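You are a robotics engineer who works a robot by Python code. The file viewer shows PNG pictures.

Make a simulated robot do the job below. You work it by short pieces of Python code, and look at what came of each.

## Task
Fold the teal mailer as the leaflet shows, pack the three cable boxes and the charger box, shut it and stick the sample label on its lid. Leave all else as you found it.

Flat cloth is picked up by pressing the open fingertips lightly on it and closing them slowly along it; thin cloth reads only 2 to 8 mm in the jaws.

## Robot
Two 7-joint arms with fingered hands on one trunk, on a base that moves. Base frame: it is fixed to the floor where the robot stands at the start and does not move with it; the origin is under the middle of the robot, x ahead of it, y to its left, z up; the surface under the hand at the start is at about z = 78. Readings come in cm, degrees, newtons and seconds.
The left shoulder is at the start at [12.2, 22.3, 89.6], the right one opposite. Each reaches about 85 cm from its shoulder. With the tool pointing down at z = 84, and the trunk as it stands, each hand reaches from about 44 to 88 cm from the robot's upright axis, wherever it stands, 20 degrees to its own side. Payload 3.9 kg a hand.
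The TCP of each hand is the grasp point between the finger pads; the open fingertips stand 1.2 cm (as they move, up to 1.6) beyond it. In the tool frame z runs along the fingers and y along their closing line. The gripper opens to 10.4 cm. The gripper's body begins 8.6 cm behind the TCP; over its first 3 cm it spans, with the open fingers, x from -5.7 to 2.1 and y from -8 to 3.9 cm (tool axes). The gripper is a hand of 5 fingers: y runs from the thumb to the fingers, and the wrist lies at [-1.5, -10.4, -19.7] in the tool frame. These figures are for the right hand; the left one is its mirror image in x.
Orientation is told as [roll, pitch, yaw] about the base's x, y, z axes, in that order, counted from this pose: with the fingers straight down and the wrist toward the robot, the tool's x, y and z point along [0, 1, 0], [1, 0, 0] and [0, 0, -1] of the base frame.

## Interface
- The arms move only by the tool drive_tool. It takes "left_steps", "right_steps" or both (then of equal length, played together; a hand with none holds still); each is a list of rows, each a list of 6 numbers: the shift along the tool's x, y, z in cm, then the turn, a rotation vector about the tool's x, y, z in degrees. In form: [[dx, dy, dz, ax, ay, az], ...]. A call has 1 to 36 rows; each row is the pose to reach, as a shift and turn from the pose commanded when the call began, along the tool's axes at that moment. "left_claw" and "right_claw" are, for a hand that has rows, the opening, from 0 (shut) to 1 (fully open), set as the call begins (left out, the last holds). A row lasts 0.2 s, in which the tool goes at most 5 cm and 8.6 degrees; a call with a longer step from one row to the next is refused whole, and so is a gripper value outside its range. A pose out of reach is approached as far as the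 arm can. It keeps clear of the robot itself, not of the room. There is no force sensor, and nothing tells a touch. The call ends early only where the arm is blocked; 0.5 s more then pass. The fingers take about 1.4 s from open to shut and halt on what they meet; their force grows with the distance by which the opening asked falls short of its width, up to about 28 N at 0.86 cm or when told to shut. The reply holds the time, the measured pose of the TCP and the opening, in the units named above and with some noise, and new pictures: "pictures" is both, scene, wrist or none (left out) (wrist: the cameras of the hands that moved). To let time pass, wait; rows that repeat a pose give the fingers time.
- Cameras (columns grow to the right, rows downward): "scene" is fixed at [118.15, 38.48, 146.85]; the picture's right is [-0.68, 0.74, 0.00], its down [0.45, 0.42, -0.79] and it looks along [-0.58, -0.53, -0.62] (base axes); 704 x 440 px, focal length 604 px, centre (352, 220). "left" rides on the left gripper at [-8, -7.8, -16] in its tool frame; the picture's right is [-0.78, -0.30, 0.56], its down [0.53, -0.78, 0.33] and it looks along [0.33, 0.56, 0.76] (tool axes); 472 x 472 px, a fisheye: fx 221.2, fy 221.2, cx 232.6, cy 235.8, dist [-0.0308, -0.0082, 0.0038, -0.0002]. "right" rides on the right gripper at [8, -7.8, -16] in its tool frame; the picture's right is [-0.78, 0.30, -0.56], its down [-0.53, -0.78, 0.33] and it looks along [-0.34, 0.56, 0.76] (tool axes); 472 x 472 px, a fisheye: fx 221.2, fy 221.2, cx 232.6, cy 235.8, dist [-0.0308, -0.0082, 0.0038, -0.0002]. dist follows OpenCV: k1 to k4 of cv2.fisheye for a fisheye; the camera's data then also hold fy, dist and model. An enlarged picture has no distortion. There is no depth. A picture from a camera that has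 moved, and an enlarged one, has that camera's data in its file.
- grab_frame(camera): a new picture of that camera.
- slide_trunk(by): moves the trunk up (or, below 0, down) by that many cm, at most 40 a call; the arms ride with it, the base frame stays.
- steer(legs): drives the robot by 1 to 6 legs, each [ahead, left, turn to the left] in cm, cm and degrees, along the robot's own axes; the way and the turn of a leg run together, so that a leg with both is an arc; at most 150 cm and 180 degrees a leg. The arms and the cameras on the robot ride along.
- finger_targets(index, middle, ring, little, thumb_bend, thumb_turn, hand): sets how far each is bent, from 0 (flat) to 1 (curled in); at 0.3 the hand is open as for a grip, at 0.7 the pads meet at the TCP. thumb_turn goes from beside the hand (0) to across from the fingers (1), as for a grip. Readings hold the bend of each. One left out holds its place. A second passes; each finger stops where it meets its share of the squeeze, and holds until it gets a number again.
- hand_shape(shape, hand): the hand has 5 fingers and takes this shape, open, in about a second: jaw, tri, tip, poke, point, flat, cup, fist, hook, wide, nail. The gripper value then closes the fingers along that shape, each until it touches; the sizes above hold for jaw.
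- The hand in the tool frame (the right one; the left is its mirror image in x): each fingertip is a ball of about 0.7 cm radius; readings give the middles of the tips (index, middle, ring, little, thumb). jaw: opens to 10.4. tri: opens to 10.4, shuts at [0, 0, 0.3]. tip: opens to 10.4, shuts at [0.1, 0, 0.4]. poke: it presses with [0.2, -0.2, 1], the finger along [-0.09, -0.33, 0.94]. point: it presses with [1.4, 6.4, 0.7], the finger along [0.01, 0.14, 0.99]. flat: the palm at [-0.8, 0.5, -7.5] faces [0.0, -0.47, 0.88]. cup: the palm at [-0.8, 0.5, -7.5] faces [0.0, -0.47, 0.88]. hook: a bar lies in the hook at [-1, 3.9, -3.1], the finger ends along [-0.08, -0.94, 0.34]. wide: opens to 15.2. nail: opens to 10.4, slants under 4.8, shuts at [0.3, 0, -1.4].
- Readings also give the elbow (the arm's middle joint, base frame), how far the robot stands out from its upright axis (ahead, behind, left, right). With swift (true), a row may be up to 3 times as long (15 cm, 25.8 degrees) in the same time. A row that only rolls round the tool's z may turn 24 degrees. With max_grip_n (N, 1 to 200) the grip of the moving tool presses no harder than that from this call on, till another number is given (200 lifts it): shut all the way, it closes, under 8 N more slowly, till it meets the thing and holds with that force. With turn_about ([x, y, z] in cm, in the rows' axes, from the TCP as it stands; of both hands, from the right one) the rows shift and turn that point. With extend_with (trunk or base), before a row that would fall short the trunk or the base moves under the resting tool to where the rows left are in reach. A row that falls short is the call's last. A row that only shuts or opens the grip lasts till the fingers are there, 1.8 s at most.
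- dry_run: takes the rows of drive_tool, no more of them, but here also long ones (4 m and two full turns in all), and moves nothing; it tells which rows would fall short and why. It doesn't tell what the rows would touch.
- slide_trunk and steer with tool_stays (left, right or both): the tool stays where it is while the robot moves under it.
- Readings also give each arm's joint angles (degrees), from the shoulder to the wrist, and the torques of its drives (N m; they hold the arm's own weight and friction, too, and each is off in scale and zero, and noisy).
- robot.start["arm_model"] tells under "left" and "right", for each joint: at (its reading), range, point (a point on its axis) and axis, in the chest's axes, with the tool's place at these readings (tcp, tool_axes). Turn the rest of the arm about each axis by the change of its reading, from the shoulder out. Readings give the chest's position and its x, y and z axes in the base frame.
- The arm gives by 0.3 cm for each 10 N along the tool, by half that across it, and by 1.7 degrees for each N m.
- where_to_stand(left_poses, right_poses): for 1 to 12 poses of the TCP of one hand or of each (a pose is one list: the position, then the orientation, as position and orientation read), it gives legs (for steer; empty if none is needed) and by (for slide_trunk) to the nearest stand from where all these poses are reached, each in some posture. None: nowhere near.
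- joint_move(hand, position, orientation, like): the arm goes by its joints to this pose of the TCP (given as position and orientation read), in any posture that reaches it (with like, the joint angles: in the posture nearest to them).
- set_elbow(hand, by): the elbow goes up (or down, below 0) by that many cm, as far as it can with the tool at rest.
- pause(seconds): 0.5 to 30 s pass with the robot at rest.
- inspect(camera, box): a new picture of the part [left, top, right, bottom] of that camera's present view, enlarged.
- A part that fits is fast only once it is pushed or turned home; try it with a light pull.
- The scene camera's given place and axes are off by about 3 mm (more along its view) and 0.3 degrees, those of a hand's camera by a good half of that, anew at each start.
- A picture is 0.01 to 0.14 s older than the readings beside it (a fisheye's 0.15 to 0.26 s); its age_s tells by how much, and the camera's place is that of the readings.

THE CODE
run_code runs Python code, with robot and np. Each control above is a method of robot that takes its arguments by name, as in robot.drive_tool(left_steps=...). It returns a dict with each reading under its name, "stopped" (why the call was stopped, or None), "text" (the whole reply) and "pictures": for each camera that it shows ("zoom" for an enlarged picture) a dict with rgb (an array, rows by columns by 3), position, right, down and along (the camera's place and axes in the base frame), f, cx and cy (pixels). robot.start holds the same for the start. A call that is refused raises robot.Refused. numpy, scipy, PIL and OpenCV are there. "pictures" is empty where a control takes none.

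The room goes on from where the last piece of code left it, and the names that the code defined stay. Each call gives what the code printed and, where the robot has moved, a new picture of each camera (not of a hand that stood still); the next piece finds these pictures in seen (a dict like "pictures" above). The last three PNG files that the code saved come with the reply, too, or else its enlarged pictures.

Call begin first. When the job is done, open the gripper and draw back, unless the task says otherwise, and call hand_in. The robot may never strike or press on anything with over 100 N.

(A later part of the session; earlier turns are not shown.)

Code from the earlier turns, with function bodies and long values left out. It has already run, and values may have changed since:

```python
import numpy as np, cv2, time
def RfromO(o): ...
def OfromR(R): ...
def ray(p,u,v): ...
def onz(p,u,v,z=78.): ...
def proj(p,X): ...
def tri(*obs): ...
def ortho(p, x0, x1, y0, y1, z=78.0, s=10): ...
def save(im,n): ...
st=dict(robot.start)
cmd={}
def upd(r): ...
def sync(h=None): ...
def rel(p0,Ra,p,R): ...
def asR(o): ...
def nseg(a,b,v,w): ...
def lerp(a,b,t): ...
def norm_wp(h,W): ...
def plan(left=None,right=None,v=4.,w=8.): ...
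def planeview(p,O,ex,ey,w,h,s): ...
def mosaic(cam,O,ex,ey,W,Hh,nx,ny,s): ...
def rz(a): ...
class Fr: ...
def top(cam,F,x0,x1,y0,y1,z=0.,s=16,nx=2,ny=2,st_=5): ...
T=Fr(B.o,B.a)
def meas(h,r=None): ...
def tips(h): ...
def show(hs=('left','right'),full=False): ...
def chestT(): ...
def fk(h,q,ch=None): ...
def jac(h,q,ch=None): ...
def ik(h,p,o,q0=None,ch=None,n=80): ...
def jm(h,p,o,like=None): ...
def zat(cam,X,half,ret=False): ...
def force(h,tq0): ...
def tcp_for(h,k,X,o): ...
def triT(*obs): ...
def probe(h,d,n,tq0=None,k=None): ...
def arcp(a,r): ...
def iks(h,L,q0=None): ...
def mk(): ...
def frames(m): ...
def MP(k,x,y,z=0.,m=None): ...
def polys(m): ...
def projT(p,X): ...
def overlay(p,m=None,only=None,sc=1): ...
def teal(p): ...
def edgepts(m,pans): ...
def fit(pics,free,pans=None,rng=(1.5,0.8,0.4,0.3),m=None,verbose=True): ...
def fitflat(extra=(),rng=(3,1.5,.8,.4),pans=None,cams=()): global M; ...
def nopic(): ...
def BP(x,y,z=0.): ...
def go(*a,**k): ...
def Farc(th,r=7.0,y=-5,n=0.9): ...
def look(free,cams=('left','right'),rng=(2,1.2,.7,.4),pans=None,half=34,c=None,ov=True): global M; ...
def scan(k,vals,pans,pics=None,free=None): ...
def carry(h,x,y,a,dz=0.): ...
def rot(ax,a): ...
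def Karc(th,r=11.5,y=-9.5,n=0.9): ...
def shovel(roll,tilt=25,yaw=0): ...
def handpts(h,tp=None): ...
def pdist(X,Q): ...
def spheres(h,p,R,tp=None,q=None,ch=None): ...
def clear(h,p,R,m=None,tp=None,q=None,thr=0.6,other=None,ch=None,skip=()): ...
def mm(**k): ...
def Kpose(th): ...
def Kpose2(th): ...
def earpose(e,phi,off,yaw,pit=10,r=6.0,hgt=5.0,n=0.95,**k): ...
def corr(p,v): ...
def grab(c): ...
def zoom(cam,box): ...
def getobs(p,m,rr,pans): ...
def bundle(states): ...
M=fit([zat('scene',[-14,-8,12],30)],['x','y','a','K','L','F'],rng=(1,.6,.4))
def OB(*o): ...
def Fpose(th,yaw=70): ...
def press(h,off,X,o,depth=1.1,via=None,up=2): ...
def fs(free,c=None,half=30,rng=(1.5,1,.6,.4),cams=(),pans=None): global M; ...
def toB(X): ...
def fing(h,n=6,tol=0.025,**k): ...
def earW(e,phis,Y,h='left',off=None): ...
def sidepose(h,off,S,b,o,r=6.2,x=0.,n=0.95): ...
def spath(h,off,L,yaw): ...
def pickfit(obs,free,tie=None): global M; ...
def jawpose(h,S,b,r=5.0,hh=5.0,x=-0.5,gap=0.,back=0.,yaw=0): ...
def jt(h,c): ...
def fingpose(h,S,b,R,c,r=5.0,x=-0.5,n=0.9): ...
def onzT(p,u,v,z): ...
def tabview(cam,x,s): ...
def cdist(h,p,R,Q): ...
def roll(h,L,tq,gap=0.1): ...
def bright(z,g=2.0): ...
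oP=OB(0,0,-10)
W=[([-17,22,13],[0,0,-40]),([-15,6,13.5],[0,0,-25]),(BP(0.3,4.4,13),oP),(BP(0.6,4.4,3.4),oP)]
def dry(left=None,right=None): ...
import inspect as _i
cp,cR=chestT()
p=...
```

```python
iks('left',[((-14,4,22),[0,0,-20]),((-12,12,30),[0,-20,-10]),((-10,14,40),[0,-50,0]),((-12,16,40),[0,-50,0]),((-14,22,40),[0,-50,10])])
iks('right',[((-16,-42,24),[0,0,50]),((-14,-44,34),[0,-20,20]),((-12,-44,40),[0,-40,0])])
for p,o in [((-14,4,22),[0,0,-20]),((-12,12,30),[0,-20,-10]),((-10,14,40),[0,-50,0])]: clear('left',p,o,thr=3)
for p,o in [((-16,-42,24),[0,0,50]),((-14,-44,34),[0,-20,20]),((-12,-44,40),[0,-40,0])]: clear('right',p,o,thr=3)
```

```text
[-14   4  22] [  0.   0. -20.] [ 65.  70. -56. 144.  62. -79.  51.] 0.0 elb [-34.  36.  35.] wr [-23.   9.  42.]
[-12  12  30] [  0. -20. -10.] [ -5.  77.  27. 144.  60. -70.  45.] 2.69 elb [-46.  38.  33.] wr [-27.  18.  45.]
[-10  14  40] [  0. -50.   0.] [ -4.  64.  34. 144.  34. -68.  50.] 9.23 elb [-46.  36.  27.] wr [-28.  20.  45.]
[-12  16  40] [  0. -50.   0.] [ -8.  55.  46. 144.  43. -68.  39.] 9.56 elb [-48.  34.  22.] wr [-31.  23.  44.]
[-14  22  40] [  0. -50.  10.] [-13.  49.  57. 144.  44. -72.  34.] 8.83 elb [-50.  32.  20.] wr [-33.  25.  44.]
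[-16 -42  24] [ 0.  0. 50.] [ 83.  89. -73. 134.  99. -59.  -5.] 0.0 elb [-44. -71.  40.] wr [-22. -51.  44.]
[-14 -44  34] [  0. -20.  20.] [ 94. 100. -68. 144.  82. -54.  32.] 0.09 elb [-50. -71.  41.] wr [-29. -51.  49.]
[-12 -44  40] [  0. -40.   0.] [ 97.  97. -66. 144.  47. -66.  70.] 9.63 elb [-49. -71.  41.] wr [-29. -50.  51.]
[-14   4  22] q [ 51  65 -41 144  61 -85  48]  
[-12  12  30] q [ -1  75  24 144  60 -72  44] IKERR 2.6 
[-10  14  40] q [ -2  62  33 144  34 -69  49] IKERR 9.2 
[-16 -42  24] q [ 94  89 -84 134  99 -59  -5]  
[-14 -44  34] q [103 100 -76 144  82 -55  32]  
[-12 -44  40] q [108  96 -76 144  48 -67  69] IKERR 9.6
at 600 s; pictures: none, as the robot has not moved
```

```python
WL=[((-14,6,22),[0,0,-20]),((-12,20,30),[0,-15,-10]),((-6,26,40),[0,-35,0])]
WR=[((-16,-43,24),[0,0,50]),((-12,-48,33),[0,-15,25]),((-3,-48,41),[0,-30,10])]
for p,o in WL: clear('left',p,o,thr=3)
for p,o in WR: clear('right',p,o,thr=3)
if dry(left=WL,right=WR):
    go(left=WL,right=WR)
```

```text
[-14   6  22] q [ 45  69 -34 143  64 -82  44]  
[-12  20  30] q [ -8  66  41 136  73 -79  21]  
[-6 26 40] q [  5  66  39 128  62 -71  22]  
[-16 -43  24] q [ 94  90 -84 133 100 -59  -8]  
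[-12 -48  33] q [102  99 -78 133  94 -56  12]  
[ -3 -48  41] q [105  87 -76 127  69 -55  40]  
left hand would fall short: row 1, 2 (row 1: joint 4 at its end (1 is at the shoulder); short by 8.6 cm and 0.0 degrees; another posture of the arm reaches the last pose; with extend_with the robot looks for a place from which the rows are in reach)
at 600 s; pictures: scene
```

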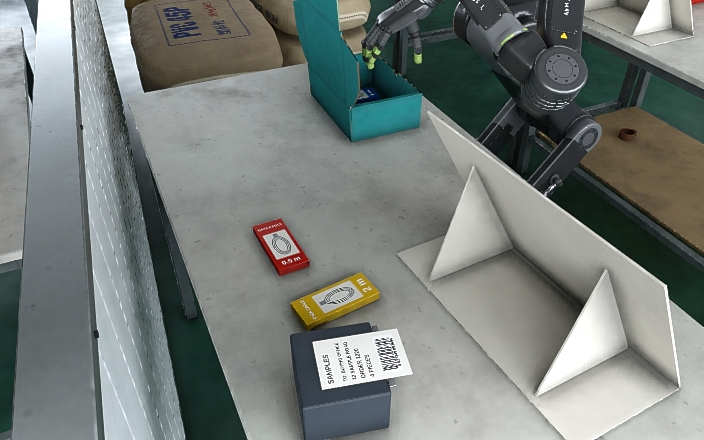

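```python
WL=[((-13.5,-1,18),[0,12,-20]),((-12,10,24),[0,12,-20]),((-8,22,33),[0,-5,-10]),((-4,26,40),[0,-30,0])]
WR=[((-16,-41,19),[0,0,57]),((-16,-43,24),[0,0,50]),((-12,-48,33),[0,-15,25]),((-3,-48,41),[0,-30,10])]
for p,o in WL: clear('left',p,o,thr=3)
if dry(left=WL,right=WR):
    go(left=WL,right=WR)
```

```text
[-13.5  -1.   18. ] q [ 67  51 -63 135  62 -92  56]  
[-12  10  24] q [ 62  68 -44 129  78 -90  35]  
[-8 22 33] q [ 24  92   0 120  87 -69  22]  
[-4 26 40] q [ 12  73  28 123  65 -70  25]  
every row is in reach
left pos [-3.96 26.14 39.98] ori [ -0.  -29.8   0.1] open 8.94 err [ 0.04  0.14 -0.02] [-0.   0.2  0.1] q [ 46 106 -29 123  72 -38  40] elb [-51.  38.  47.]
right pos [ -2.84 -47.8   41.13] ori [  0.1 -30.1   9.9] open 7.0 err [0.16 0.2  0.13] [ 0.1 -0.1 -0. ] q [108  87 -79 127  69 -55  40] elb [-43. -71.  42.]
at 604 s; pictures: scene, right, left
```

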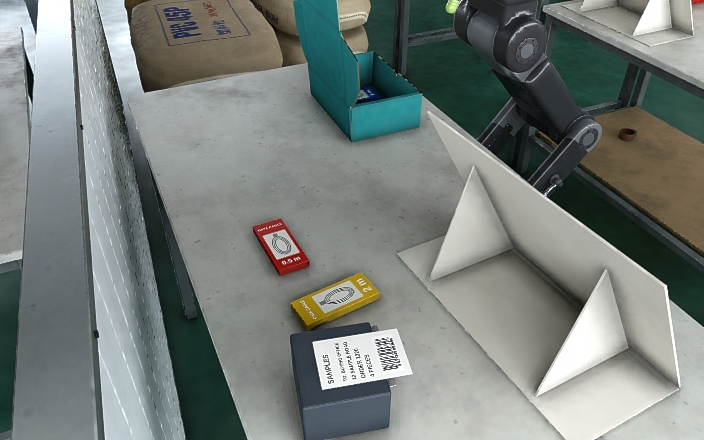

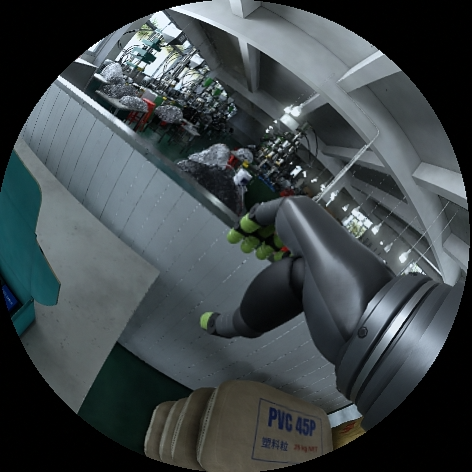

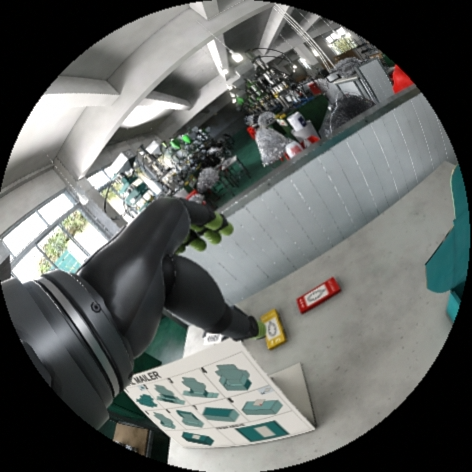

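```python
r=upd(robot.steer(legs=[[0,62,0]])); sync(); print(r['text'].split('\n')[0], r['stopped']); print(chestT()[0], st['robot x, y, heading']); show()
print([l for l in r['text'].split('\n') if not l.startswith(('time','left_','right_','trunk travel','robot x','chest '))])
```

```text
time: 607.6 None
[-50.49  46.37  40.36] [9.86, 20.68, -23.0]
left pos [-4.27 88.48 39.95] ori [ -0.3 -30.2   0.2] open 8.94 err [0. 0. 0.] [0. 0. 0.] q [ 46 107 -30 123  71 -37  41] elb [-51. 100.  48.]
right pos [-2.87 14.51 40.99] ori [  0.2 -30.1  10. ] open 7.0 err [0. 0. 0.] [0. 0. 0.] q [108  87 -79 127  69 -55  40] elb [-43.  -8.  42.]
['stands out: [50.8, 36.9, 61.1, 61.8]']
at 608 s; pictures: scene, right, left
```

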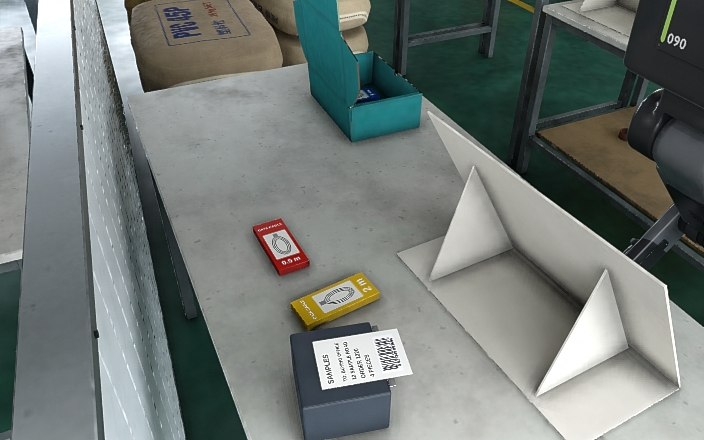

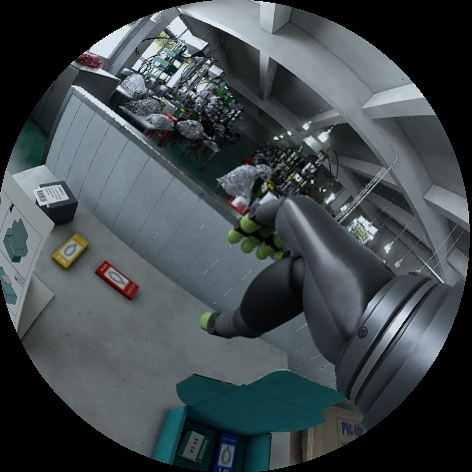

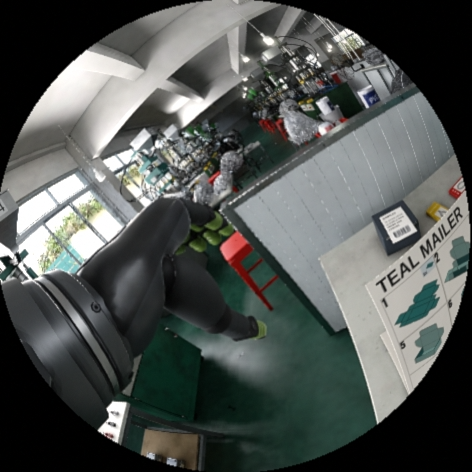

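```python
r=upd(robot.steer(legs=[[8,0,0]])); sync(); print(r['stopped'],chestT()[0], st['robot x, y, heading']); 
print([l for l in r['text'].split('\n') if not l.startswith(('time','left_','right_','trunk travel','robot x','chest '))])
WR=[((14,22,28),[0,-15,5]),((21,27.4,12),[0,0,2])]
for p,o in WR+[((22.3,27.4,1.35),[0,0,2])]: clear('right',p,o,thr=4)
if dry(right=WR):
    go(right=WR,rc=0.76)
    save(np.hstack([top('right',T,12,32,17,37,z=1.6,s=24),top('scene',T,12,32,17,37,z=1.6,s=24)]),'a.png')
```

```text
None [-42.46  46.57  40.47] [17.05, 17.54, -23.1]
['stands out: [50.8, 36.9, 61.2, 61.7]']
[14 22 28] q [ 92  61 -82 113  52 -63  55]  
[21.  27.4 12. ] q [ 80  38 -87  83  53 -59  52]  
[22.3 27.4  1.4] q [ 70  32 -89  69  47 -47  53]  table:idxT+0.2,midT+0.2,thT+0.2
every row is in reach
right pos [20.8  27.18 12.08] ori [-0.1 -0.1  1.8] open 8.08 err [-0.2  -0.22  0.08] [-0.1 -0.1 -0.2] q [ 85  39 -94  84  55 -57  56] elb [-12.   5.  37.]
at 612 s; pictures: scene, right, left, a.png
```

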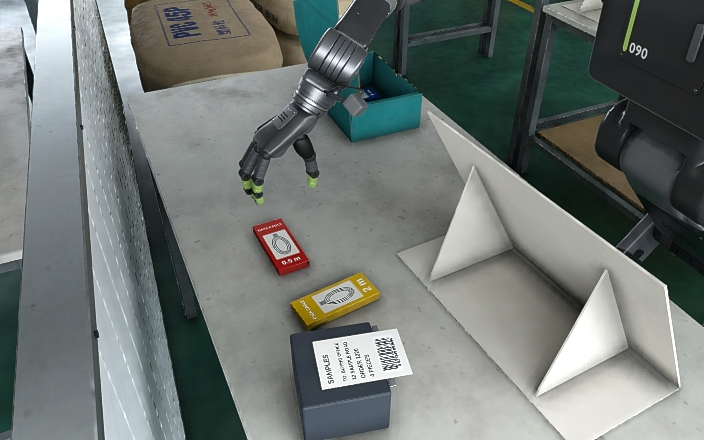

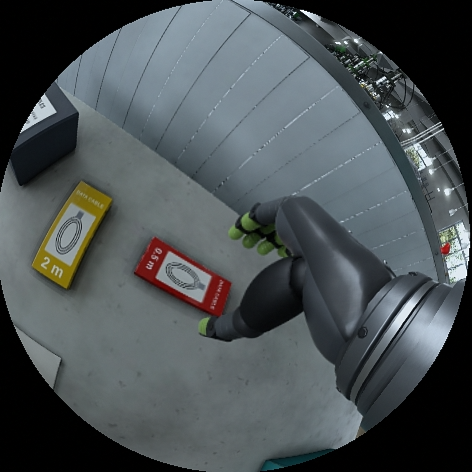

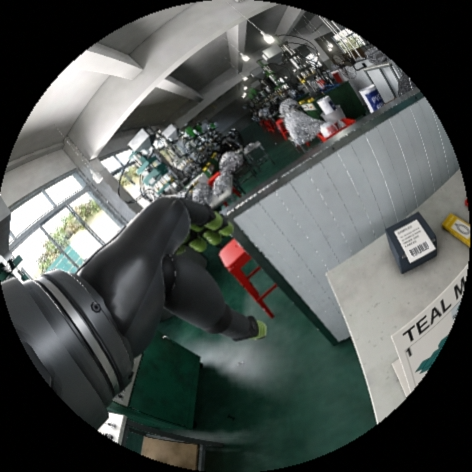

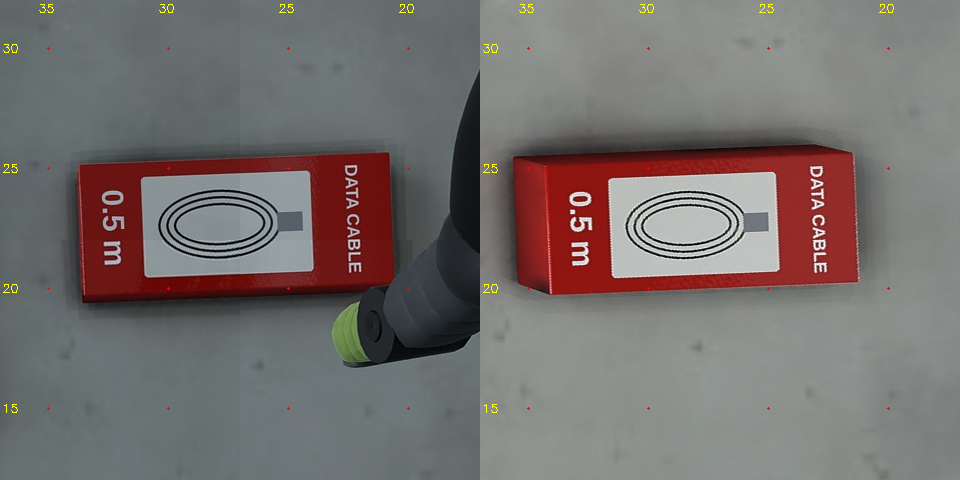

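```python
o=[0,0,2]
go(right=[((22.65,27.45,5),o),((22.65,27.45,1.35),o)],v=2.5,hold=1)
go(right=[((22.65,27.45,1.35),o)],rc=0,hold=6,max_grip_n=12)
print(st['right_fingertips'])
go(right=[((22.65,27.45,4),o)],v=1); go(right=[((21,27.45,12),o)],v=3)
```

```text
right pos [22.57 27.39  1.47] ori [-0.1 -0.1  1.8] open 8.08 err [-0.08 -0.06  0.12] [-0.1 -0.1 -0.2] q [ 74  32 -96  70  49 -45  56] elb [-11.   9.  31.]
right pos [22.56 27.36  1.47] ori [-0.1 -0.1  1.8] open 4.83 err [-0.09 -0.09  0.12] [-0.1 -0.1 -0.2] q [ 74  32 -96  70  49 -45  56] elb [-11.   9.  31.]
[[0.63, 2.86, 0.37], [-0.98, 2.9, 0.45], [-2.66, 2.98, 0.03], [-4.18, 4.33, -1.14], [0.11, -3.54, 0.33]]
right pos [22.67 27.35  4.07] ori [-0.1 -0.1  1.8] open 4.83 err [ 0.02 -0.1   0.07] [-0.1 -0.1 -0.2] q [ 77  33 -96  72  51 -47  56] elb [-11.   8.  33.]
right pos [20.86 27.39 12.06] ori [-0.1 -0.2  1.8] open 4.81 err [-0.14 -0.06  0.06] [-0.1 -0.2 -0.2] q [ 85  38 -95  84  55 -56  56] elb [-12.   5.  37.]
at 619 s; pictures: scene, right
```

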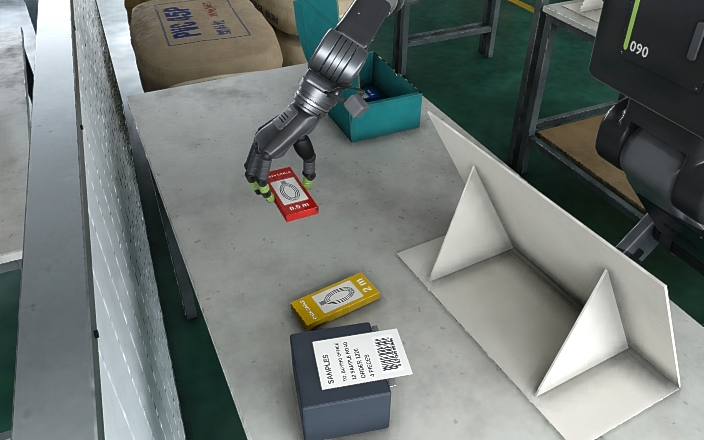

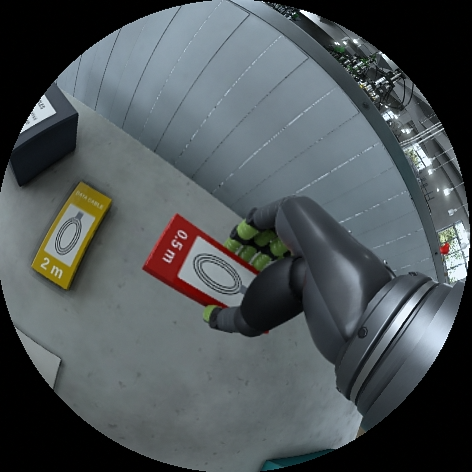

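```python
WR=[((8,22,16),[0,0,30]),((-4,20,16),[0,0,65]),((-13.5,18,15),[0,0,90])]
for p,o in WR: clear('right',p,o,thr=4)
if dry(right=WR):
    go(right=WR,v=3.5)
    r=upd(robot.steer(legs=[[0,-18,0]])); sync(); print(r['stopped'],chestT()[0], st['robot x, y, heading']); show(['right'])
```

```text
[ 8 22 16] q [ 81  65 -86 110  72 -51  19]  
[-4 20 16] q [ 80  81 -87 120 104 -51 -33]  
[-13.5  18.   15. ] q [ 78  91 -89 127 117 -61 -65]  
every row is in reach
right pos [-13.56  17.94  15.04] ori [-0.2 -0.1 90.1] open 4.78 err [-0.06 -0.06  0.04] [ 0.1 -0.2  0.1] q [ 82  92 -92 127 117 -61 -65] elb [-38.  -9.  40.]
None [-42.51  28.12  40.37] [9.8, 0.76, -22.9]
right pos [-13.5   -0.23  15.08] ori [ 0.   0.  90.1] open 4.74 err [0. 0. 0.] [0. 0. 0.] q [ 82  92 -92 127 117 -61 -65] elb [-37. -27.  40.]
at 625 s; pictures: scene, right, left
```

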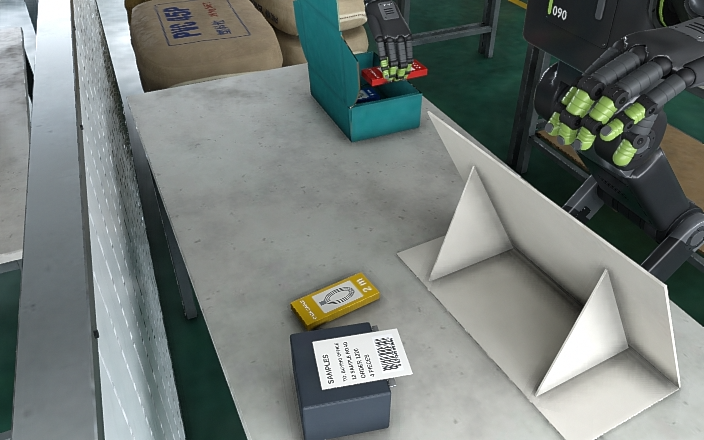

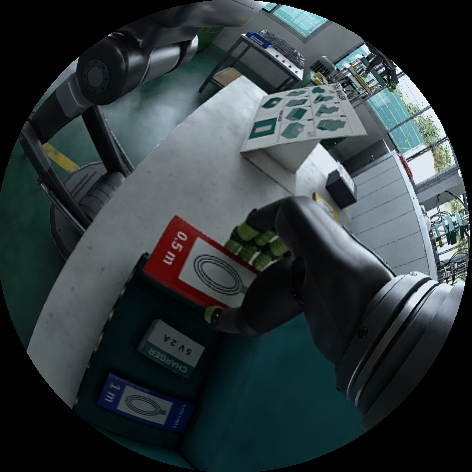

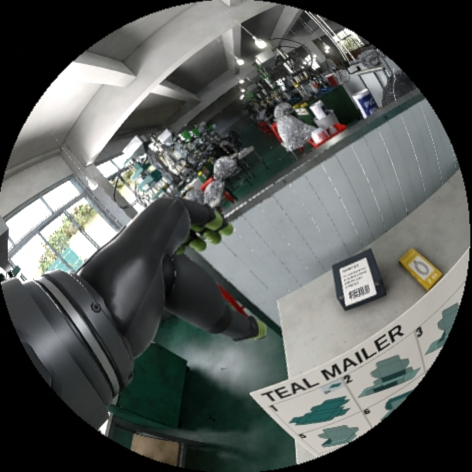

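```python
save(bright(top('right',T,-24,0,-28,0,z=1.75,s=28)),'a.png')
for p in [BP(-0.5,-4.4,14),BP(0.6,-4.4,9),BP(0.9,-4.4,3.2)]: clear('right',p,OB(0,0,90),thr=2,tp=jt('right',0.66))
```

```text
Traceback (most recent call last):
  File "code135", line 1, in <module>
    save(bright(top('right',T,-24,0,-28,0,z=1.75,s=28)),'a.png')
         ~~~~~~^^^^^^^^^^^^^^^^^^^^^^^^^^^^^^^^^^^^^^^^
  File "code115", line 5, in bright
    def bright(z,g=2.0): return np.clip(255*(z['rgb']/255.*g)**0.8,0,255).astype(np.uint8)
                                             ~^^^^^^^
IndexError: only integers, slices (`:`), ellipsis (`...`), numpy.newaxis (`None`) and integer or boolean arrays are valid indices
at 625 s; pictures: 1047_zoom.png, 1048_zoom.png, 1049_zoom.png
```

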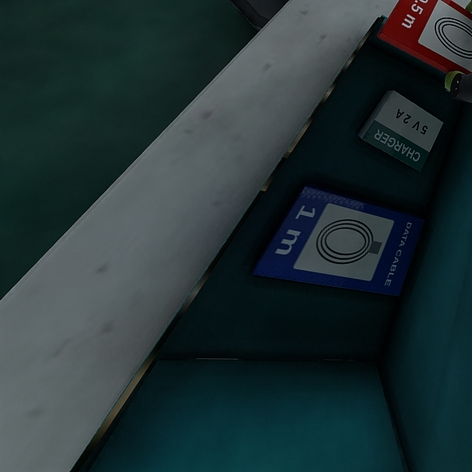

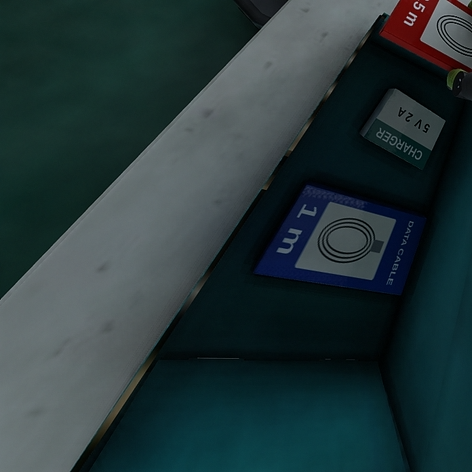

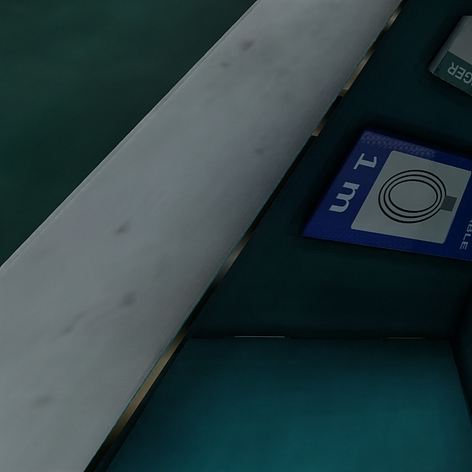

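```python
def br(im,g=2.0): return np.clip(255*(im/255.*g)**0.8,0,255).astype(np.uint8)
save(br(top('right',T,-24,0,-28,0,z=1.75,s=28)),'a.png')
for p in [BP(-0.5,-4.4,14),BP(0.6,-4.4,9),BP(0.9,-4.4,3.2)]: clear('right',p,OB(0,0,90),thr=2,tp=jt('right',0.66))
```

```text
[-12.6 -17.4  14. ] q [ 75  97 -87  99 128 -78 -97]  
[-11.5 -17.4   9. ] q [  69   93  -89   95  129  -71 -102]  
[-11.2 -17.4   3.2] q [  60   88  -89   89  131  -64 -108]  base:idxT+1.7,midT+1.7,thT+1.8 | eKR:th+1.8 | SR:th+1.9 | sR:th+1.4 | iR:th+1.3
at 625 s; pictures: a.png
```

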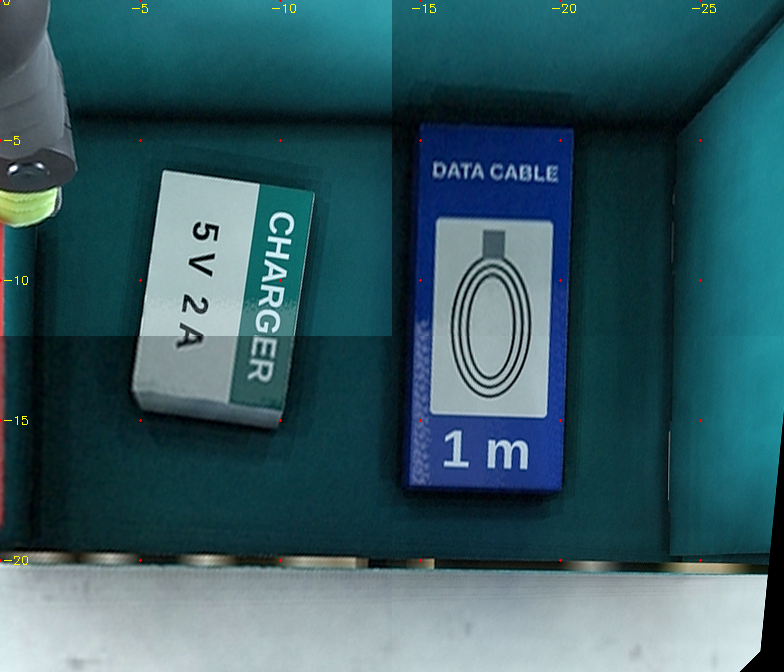

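```python
o=[0,0,89]
go(right=[((-12.7,-17.5,13.5),o)],v=3.5)
go(right=[((-11.9,-17.4,10),o),((-11.25,-17.4,6),o)],v=2,hold=1)
save(br(top('right',T,-24,0,-28,0,z=1.75,s=28)),'a.png')
```

```text
right pos [-12.81 -17.64  13.62] ori [-0.2 -0.3 89.2] open 4.74 err [-0.11 -0.14  0.12] [ 0.3 -0.2  0.2] q [ 78  98 -91  99 128 -77 -97] elb [-41. -27.  41.]
right pos [-11.35 -17.5    6.02] ori [-0.1  0.  89.1] open 4.75 err [-0.1  -0.1   0.02] [-0.  -0.1  0.1] q [  72   91  -97   93  130  -67 -105] elb [-37. -27.  39.]
at 628 s; pictures: scene, right, a.png
```

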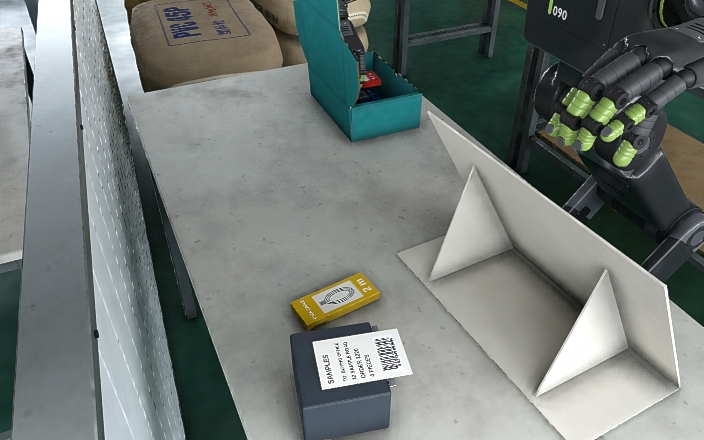

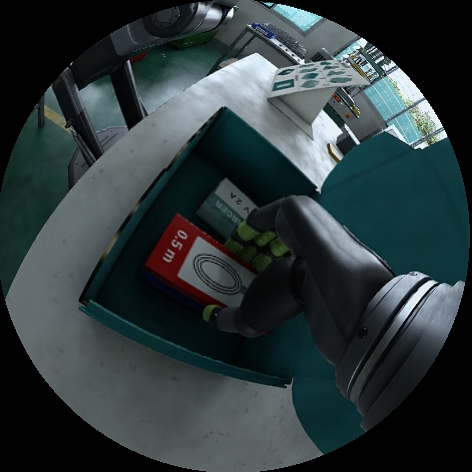

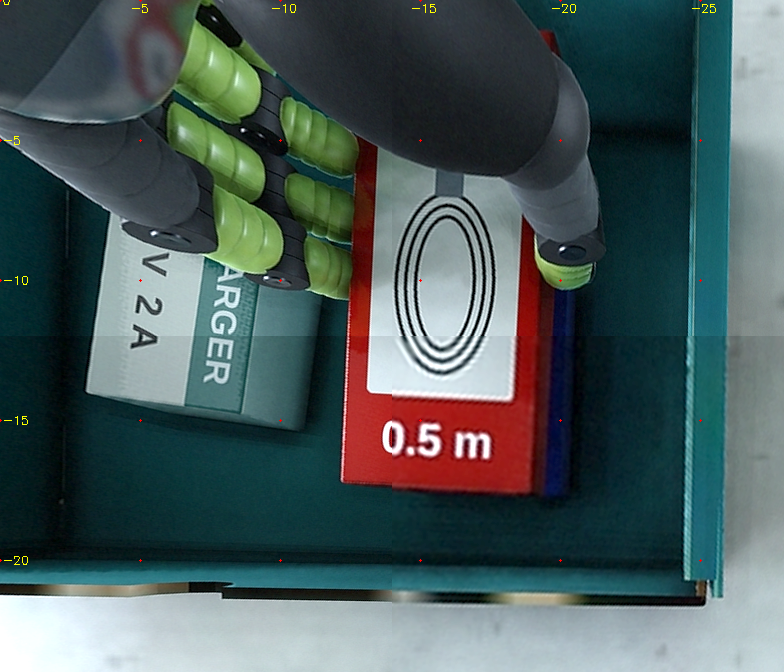

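```python
o=[0,0,89]
go(right=[((-11.2,-17.35,3.3),o)],v=1,hold=1)
go(right=[((-11.2,-17.35,3.3),o)],rc=0.66,hold=5)
go(right=[((-11.4,-17.35,7),o),((-12.7,-17.4,14),o)],v=2.5)
save(br(top('right',T,-24,0,-28,0,z=3.35,s=28)),'a.png')
```

```text
right pos [-11.32 -17.27   3.28] ori [-0.2  0.  89.1] open 4.75 err [-0.12  0.08 -0.02] [-0.  -0.2  0.1] q [  69   89  -98   90  131  -64 -108] elb [-36. -27.  39.]
right pos [-11.33 -17.27   3.3 ] ori [-0.2  0.  89.1] open 7.03 err [-0.13  0.08 -0.  ] [-0.  -0.2  0.1] q [  69   89  -98   90  131  -64 -108] elb [-36. -27.  39.]
right pos [-12.8  -17.4   13.98] ori [-0.2  0.  89.1] open 7.02 err [-0.1   0.   -0.02] [-0.  -0.2  0.1] q [ 78  98 -90 100 128 -77 -96] elb [-41. -27.  41.]
at 634 s; pictures: scene, right, a.png
```

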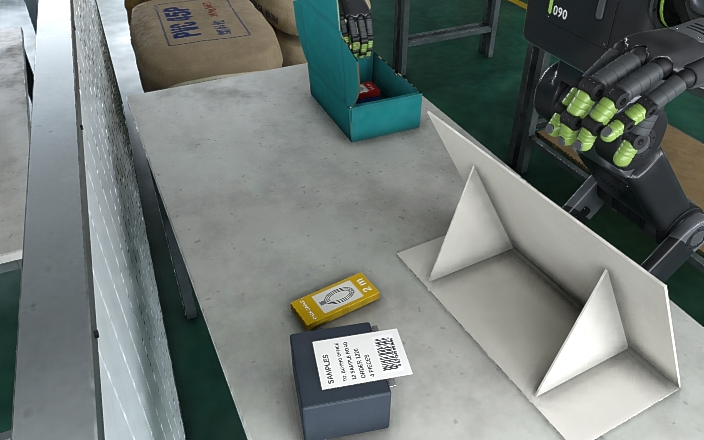

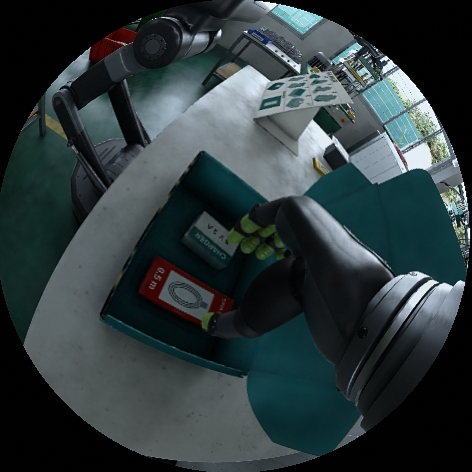

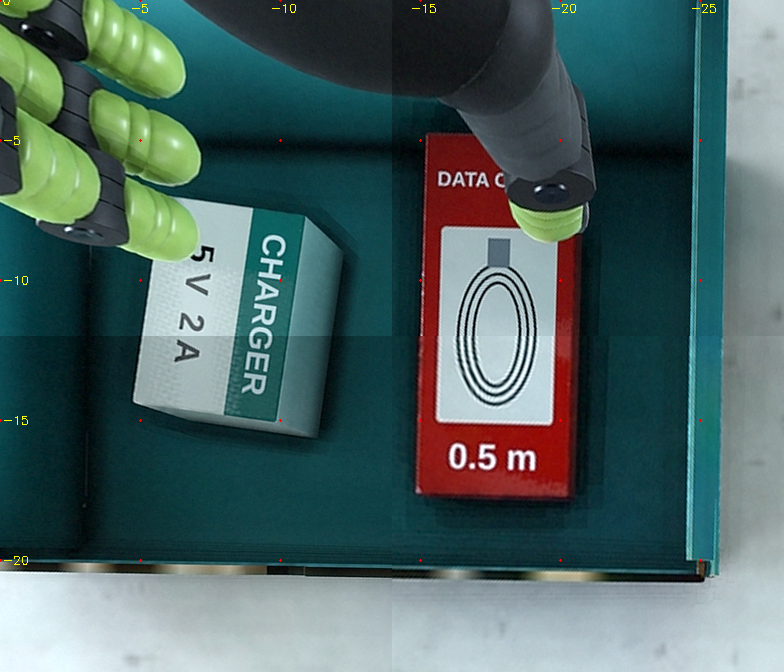

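```python
go(right=[((-13.5,0,16),[0,0,90])],v=4)
r=upd(robot.steer(legs=[[0,20,0]])); sync(); print(r['stopped'],chestT()[0], st['robot x, y, heading']); show(['right'])
WR=[((0,24,17),[0,0,90]),((12,33,16),[0,0,95]),((18.5,42,13),[0,0,98])]
for p,o in WR+[((19,43.3,1.35),[0,0,98])]: clear('right',p,o,thr=4)
if dry(right=WR+[((19,43.3,1.35),[0,0,98])]):
    go(right=WR,v=3.5,rc=0.72)
    save(np.hstack([top('right',T,9,33,35,59,z=1.6,s=22),top('scene',T,9,33,35,59,z=1.6,s=22)]),'a.png')
```

```text
right pos [-13.51   0.01  16.05] ori [ 0.  0. 90.] open 7.02 err [-0.01  0.01  0.05] [0. 0. 0.] q [ 78  92 -85 128 118 -62 -64] elb [-37. -27.  40.]
None [-42.49  48.39  40.12] [18.26, 19.05, -22.9]
right pos [-13.73  20.12  16.04] ori [-0.1  0.1 89.9] open 7.02 err [0. 0. 0.] [0. 0. 0.] q [ 78  92 -85 128 118 -62 -64] elb [-37.  -7.  40.]
[ 0 24 17] q [ 75  66 -74 103 114 -70 -59]  
[12 33 16] q [ 78  37 -73  72 110 -77 -65]  
[18.5 42.  13. ] q [ 79  12 -72  38 106 -80 -77]  
[19.  43.3  1.4] q [ 73  -3 -69   7 104 -75 -98] IKERR 0.5 leaf:fore+1.8 | table:midT+0.2,thT+0.2,idxT+0.2
right hand would fall short: row 4 (row 4: the arm is stretched; short by 1.7 cm and 0.0 degrees; the last pose is in reach with the trunk moved by -10.0 cm; with extend_with the robot looks for a place from which the rows are in reach)
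at 638 s; pictures: scene, right, left
```

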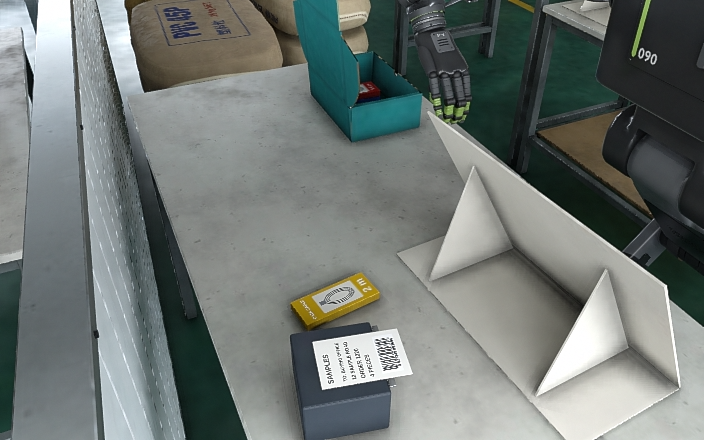

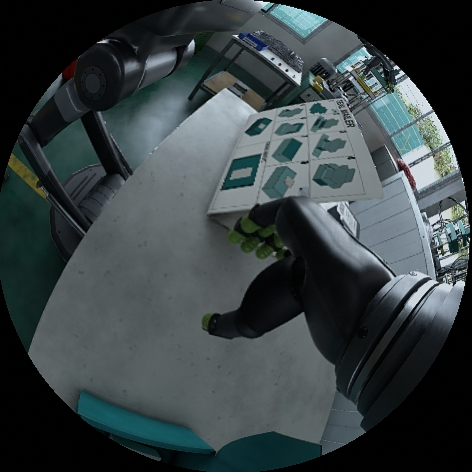

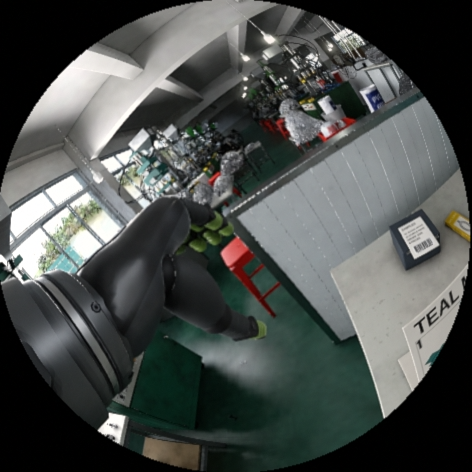

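```python
def Oy(yaw,tilt=14): return rz(yaw-90)@rot([0,1,0],-tilt)@RfromO([0,0,90])
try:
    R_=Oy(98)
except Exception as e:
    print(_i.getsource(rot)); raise
print(R_.round(2))
WR=[((0,24,17),Oy(90,5)),((12,33,16),Oy(95,10)),((18.5,42,13),Oy(98))]
for p,o in WR+[((19,43.3,1.35),Oy(98))]: clear('right',p,o,thr=4)
if dry(right=WR+[((19,43.3,1.35),Oy(98))]):
    go(right=WR,v=3.5,rc=0.72)
    save(np.hstack([top('right',T,9,33,35,59,z=1.6,s=22),top('scene',T,9,33,35,59,z=1.6,s=22)]),'a.png')
```

```text
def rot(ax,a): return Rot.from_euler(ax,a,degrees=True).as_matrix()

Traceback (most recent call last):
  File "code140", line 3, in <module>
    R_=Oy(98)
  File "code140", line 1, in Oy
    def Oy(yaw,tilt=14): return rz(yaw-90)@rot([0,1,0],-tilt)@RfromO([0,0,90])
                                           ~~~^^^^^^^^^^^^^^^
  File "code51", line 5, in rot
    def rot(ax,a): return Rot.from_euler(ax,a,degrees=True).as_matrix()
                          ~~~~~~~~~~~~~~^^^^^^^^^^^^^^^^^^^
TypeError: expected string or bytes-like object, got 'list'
at 638 s; pictures: none, as the robot has not moved
```

```python
def Oy(yaw,tilt=14): return rz(yaw-90)@rot('y',-tilt)@RfromO([0,0,90])
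print(Oy(98).round(2))
WR=[((0,24,17),Oy(90,5)),((12,33,16),Oy(95,10)),((18.5,42,13),Oy(98))]
for p,o in WR+[((19,43.3,1.35),Oy(98))]: clear('right',p,o,thr=4)
if Oy(98)[0,2]>0 and dry(right=WR+[((19,43.3,1.35),Oy(98))]):
    go(right=WR,v=3.5,rc=0.72)
    save(np.hstack([top('right',T,9,33,35,59,z=1.6,s=22),top('scene',T,9,33,35,59,z=1.6,s=22)]),'a.png')
```

```text
[[-0.96 -0.14  0.24]
 [-0.14  0.99  0.03]
 [-0.24  0.   -0.97]]
[ 0 24 17] q [ 74  68 -75 107 112 -66 -60]  
[12 33 16] q [ 76  43 -73  83 106 -67 -65]  
[18.5 42.  13. ] q [ 76  23 -73  62 101 -65 -73]  
[19.  43.3  1.4] q [ 66  15 -72  47 100 -58 -86]  table:idxT+0.1,thT+0.2,midT+0.4
every row is in reach
right pos [18.68 41.99 12.96] ori [-13.8  -0.1  98.1] open 7.53 err [ 0.18 -0.01 -0.04] [0.1 0.2 0.1] q [ 80  25 -82  63 109 -60 -74] elb [-8. 14. 34.]
at 642 s; pictures: scene, right, a.png
```

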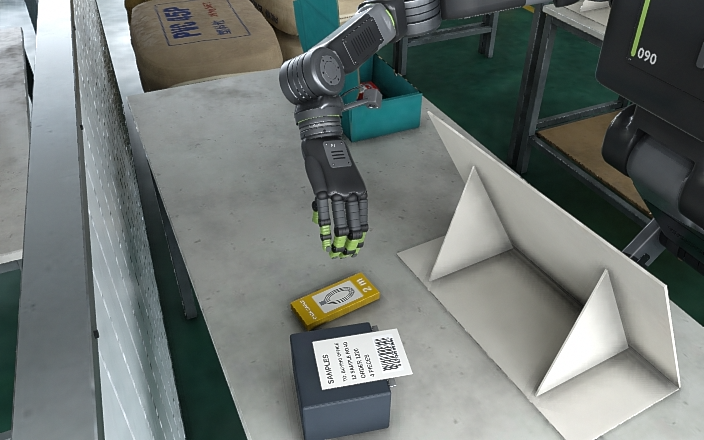

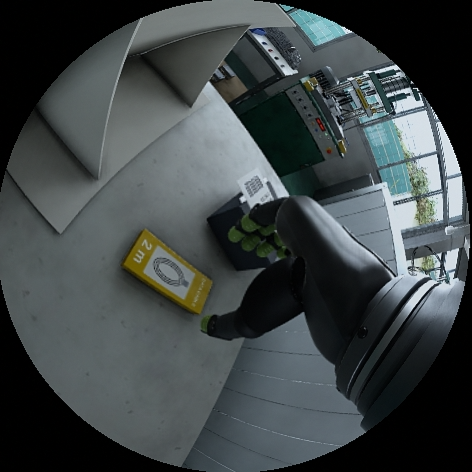

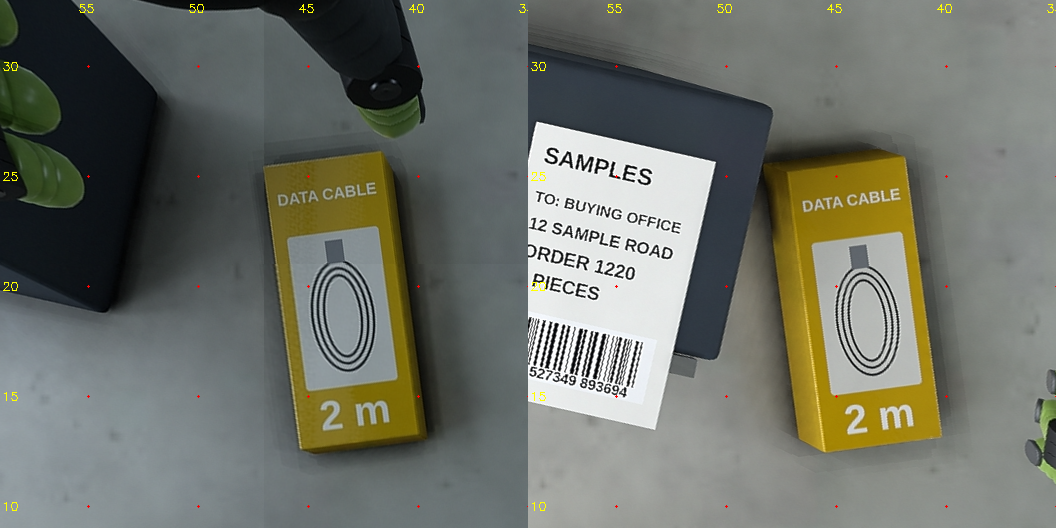

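```python
o=Oy(97.3)
go(right=[((19.1,43.6,6),o),((19.1,43.6,1.35),o)],v=2.5,hold=1)
go(right=[((19.1,43.6,1.35),o)],rc=0,hold=6,max_grip_n=12)
print(st['right_fingertips'])
go(right=[((19.1,43.5,4),o)],v=1); go(right=[((18,41,12),o)],v=3)
```

```text
right pos [19.01 43.71  1.35] ori [-13.8  -0.2  97.7] open 7.53 err [-0.09  0.11 -0.  ] [0.2 0.2 0.4] q [ 70  17 -82  49 108 -54 -85] elb [-9. 19. 28.]
right pos [18.96 43.84  1.46] ori [-13.9  -0.2  97.6] open 4.78 err [-0.14  0.24  0.11] [0.2 0.1 0.3] q [ 70  17 -82  49 108 -54 -85] elb [-8. 19. 28.]
[[0.6, 2.98, 0.36], [-1.13, 3.01, 0.42], [-2.81, 2.62, 0.01], [-4.35, 2.7, -1.2], [0.12, -3.47, 0.23]]
right pos [19.09 43.59  3.91] ori [-13.7   0.   97.6] open 4.73 err [-0.01  0.09 -0.09] [-0.   0.3  0.3] q [ 73  18 -83  52 109 -55 -82] elb [-8. 18. 30.]
right pos [18.16 41.02 12.09] ori [-13.8  -0.1  97.6] open 4.71 err [0.16 0.02 0.09] [0.1 0.2 0.3] q [ 80  27 -83  65 109 -59 -74] elb [-9. 13. 34.]
at 648 s; pictures: scene, right
```

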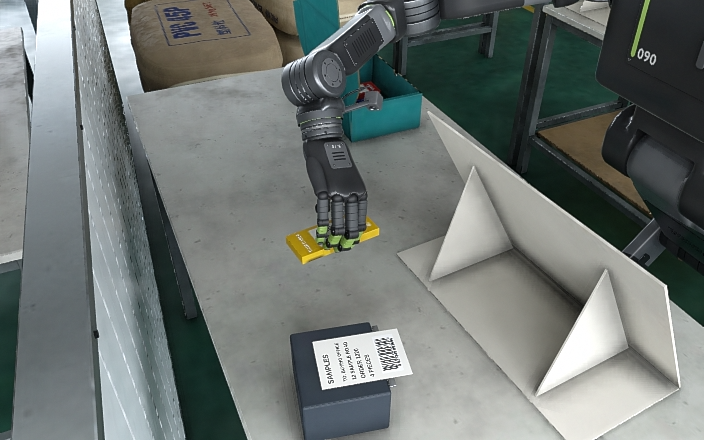

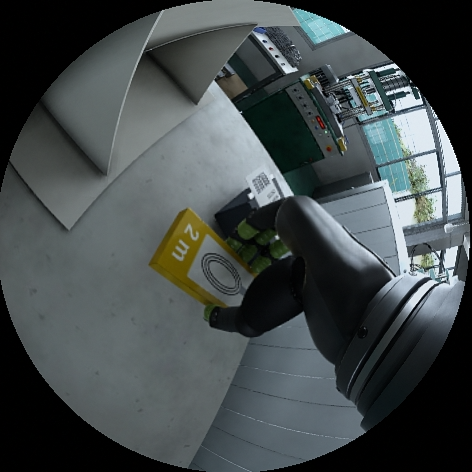

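```python
zy=zat('scene',(18,41,12),10,ret=True) if False else None
zs1=zoom('scene',[280,170,400,290]); zd_s=zoom('scene',[280,300,430,440]); zd_r=zoom('right',[205,160,305,260])
```

```text
at 648 s; pictures: 1094_zoom.png, 1095_zoom.png, 1096_zoom.png
```

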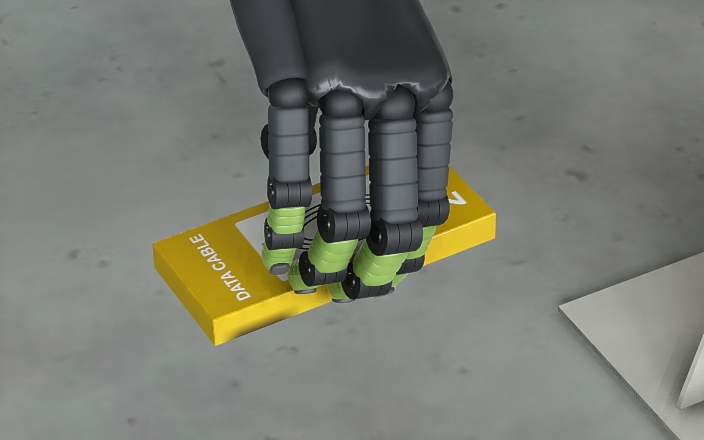

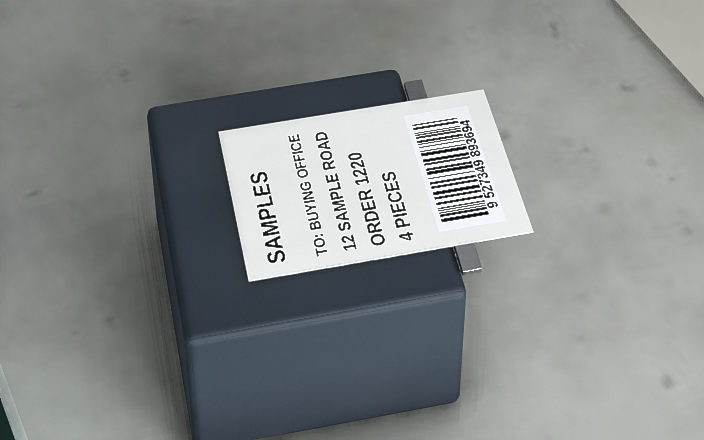

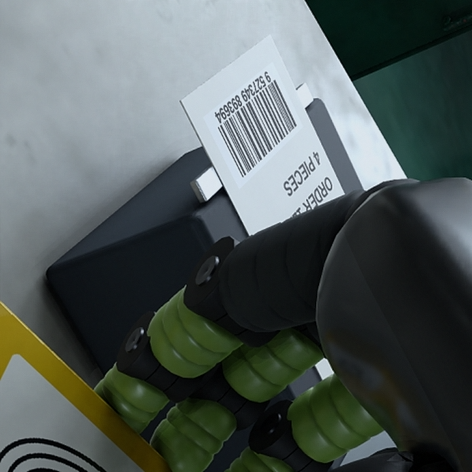

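```python
a=triT((zd_s,485,90),(zd_r,181,101)); b=triT((zd_s,534,233),(zd_r,271,36)); print(a,b)
print('bar', triT((zd_s,421,80),(zd_r,193,180)), 'top corner',triT((zd_s,400,70),(zd_r,196,213)))
for z in (7,8,9): print(z,[onzT(zd_s,u,v,z).round(1) for u,v in((485,90),(534,233),(248,281),(218,131))])
# yellow: top corners on the plane they'd have if level
zt=meas('right')[0][2]+0.25
print([onzT(zs1,u,v,zt).round(1) for u,v in((496,211),(214,320),(152,243))], meas('right')[0])
print([onzT(seen['right'],u,v,zt).round(1) for u,v in((188,207),(149,262))])
```

```text
(array([16.49, 58.12,  7.87]), [0.2, 0.2]) (array([18.21, 65.48,  7.9 ]), [0.19, 0.19])
bar (array([18.56, 56.36,  7.7 ]), [0.13, 0.13]) top corner (array([19.19, 55.47,  7.72]), [0.2, 0.2])
7 [array([15.9, 57.5,  7. ]), array([17.6, 64.9,  7. ]), array([28.8, 62.3,  7. ]), array([27.1, 54.9,  7. ])]
8 [array([16.4, 58.3,  8. ]), array([18.1, 65.6,  8. ]), array([29.1, 63. ,  8. ]), array([27.4, 55.7,  8. ])]
9 [array([16.8, 59. ,  9. ]), array([18.5, 66.2,  9. ]), array([29.3, 63.7,  9. ]), array([27.7, 56.5,  9. ])]
[array([11.5, 42.9, 12.3]), array([24.3, 44.4, 12.3]), array([24.9, 39.1, 12.3])] [18.16 41.02 12.09]
[array([11.5, 42.7, 12.3]), array([11.7, 37. , 12.3])]
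at 648 s; pictures: none, as the robot has not moved
```

```python
LAB=np.array([[16.4,58.2,7.9],[18.1,65.5,7.9],[29.05,63.0,7.9],[27.4,55.6,7.9]])
WR=[((11,30,16),Oy(95)),((0,23,16),Oy(90)),((-12.5,20,15),Oy(89))]
for p,o in WR: clear('right',p,o,thr=4)
if dry(right=WR):
    go(right=WR,v=3.5)
    r=upd(robot.steer(legs=[[0,-20,0]])); sync(); print(r['stopped'],chestT()[0]); show(['right'])
    o=Oy(89)
    for p in [(-12.5,-17.4,13.5),(-11.2,-17.4,4.9)]: clear('right',p,o,thr=2)
    go(right=[((-12.4,-17.4,13.5),o)],v=3.5)
    go(right=[((-11.8,-17.3,10.5),o),((-11.25,-17.3,7),o)],v=2,hold=1)
    save(np.hstack([br(top('right',T,-24,0,-28,-8,z=3.35,s=24)),br(top('right',T,-24,0,-28,-8,z=7.25,s=24))]),'a.png')
```

```text
[11 30 16] q [ 75  50 -73  89 106 -64 -68]  
[ 0 23 16] q [ 72  74 -75 113 108 -56 -64]  
[-12.5  20.   15. ] q [ 70  98 -83 134 111 -47 -71]  
every row is in reach
right pos [-12.52  19.95  15.09] ori [-13.7  -0.1  88.9] open 4.71 err [-0.02 -0.05  0.09] [ 0.1  0.3 -0.1] q [ 70  98 -83 134 111 -48 -70] elb [-41.  -7.  41.]
None [-42.47  28.29  40.  ]
right pos [-12.45  -0.07  14.85] ori [-13.7  -0.1  88.9] open 4.71 err [0. 0. 0.] [0. 0. 0.] q [ 70  98 -83 134 111 -48 -70] elb [-40. -27.  41.]
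[-12.5 -17.4  13.5] q [  76  105  -91  106  131  -65 -108]  
[-11.2 -17.4   4.9] q [  65   97  -95   98  136  -53 -120]  sR:th+1.9 | iR:th+1.7
right pos [-12.4  -17.31  13.57] ori [-13.7  -0.1  88.9] open 4.72 err [0.   0.09 0.07] [ 0.1  0.3 -0.1] q [  70  105  -86  106  132  -64 -109] elb [-45. -26.  43.]
right pos [-11.18 -17.25   6.98] ori [-14.2   0.1  88.8] open 4.72 err [ 0.07  0.05 -0.02] [-0.1 -0.2 -0.2] q [  67   99  -94  101  134  -55 -117] elb [-41. -27.  41.]
at 657 s; pictures: scene, right, left, a.png
```

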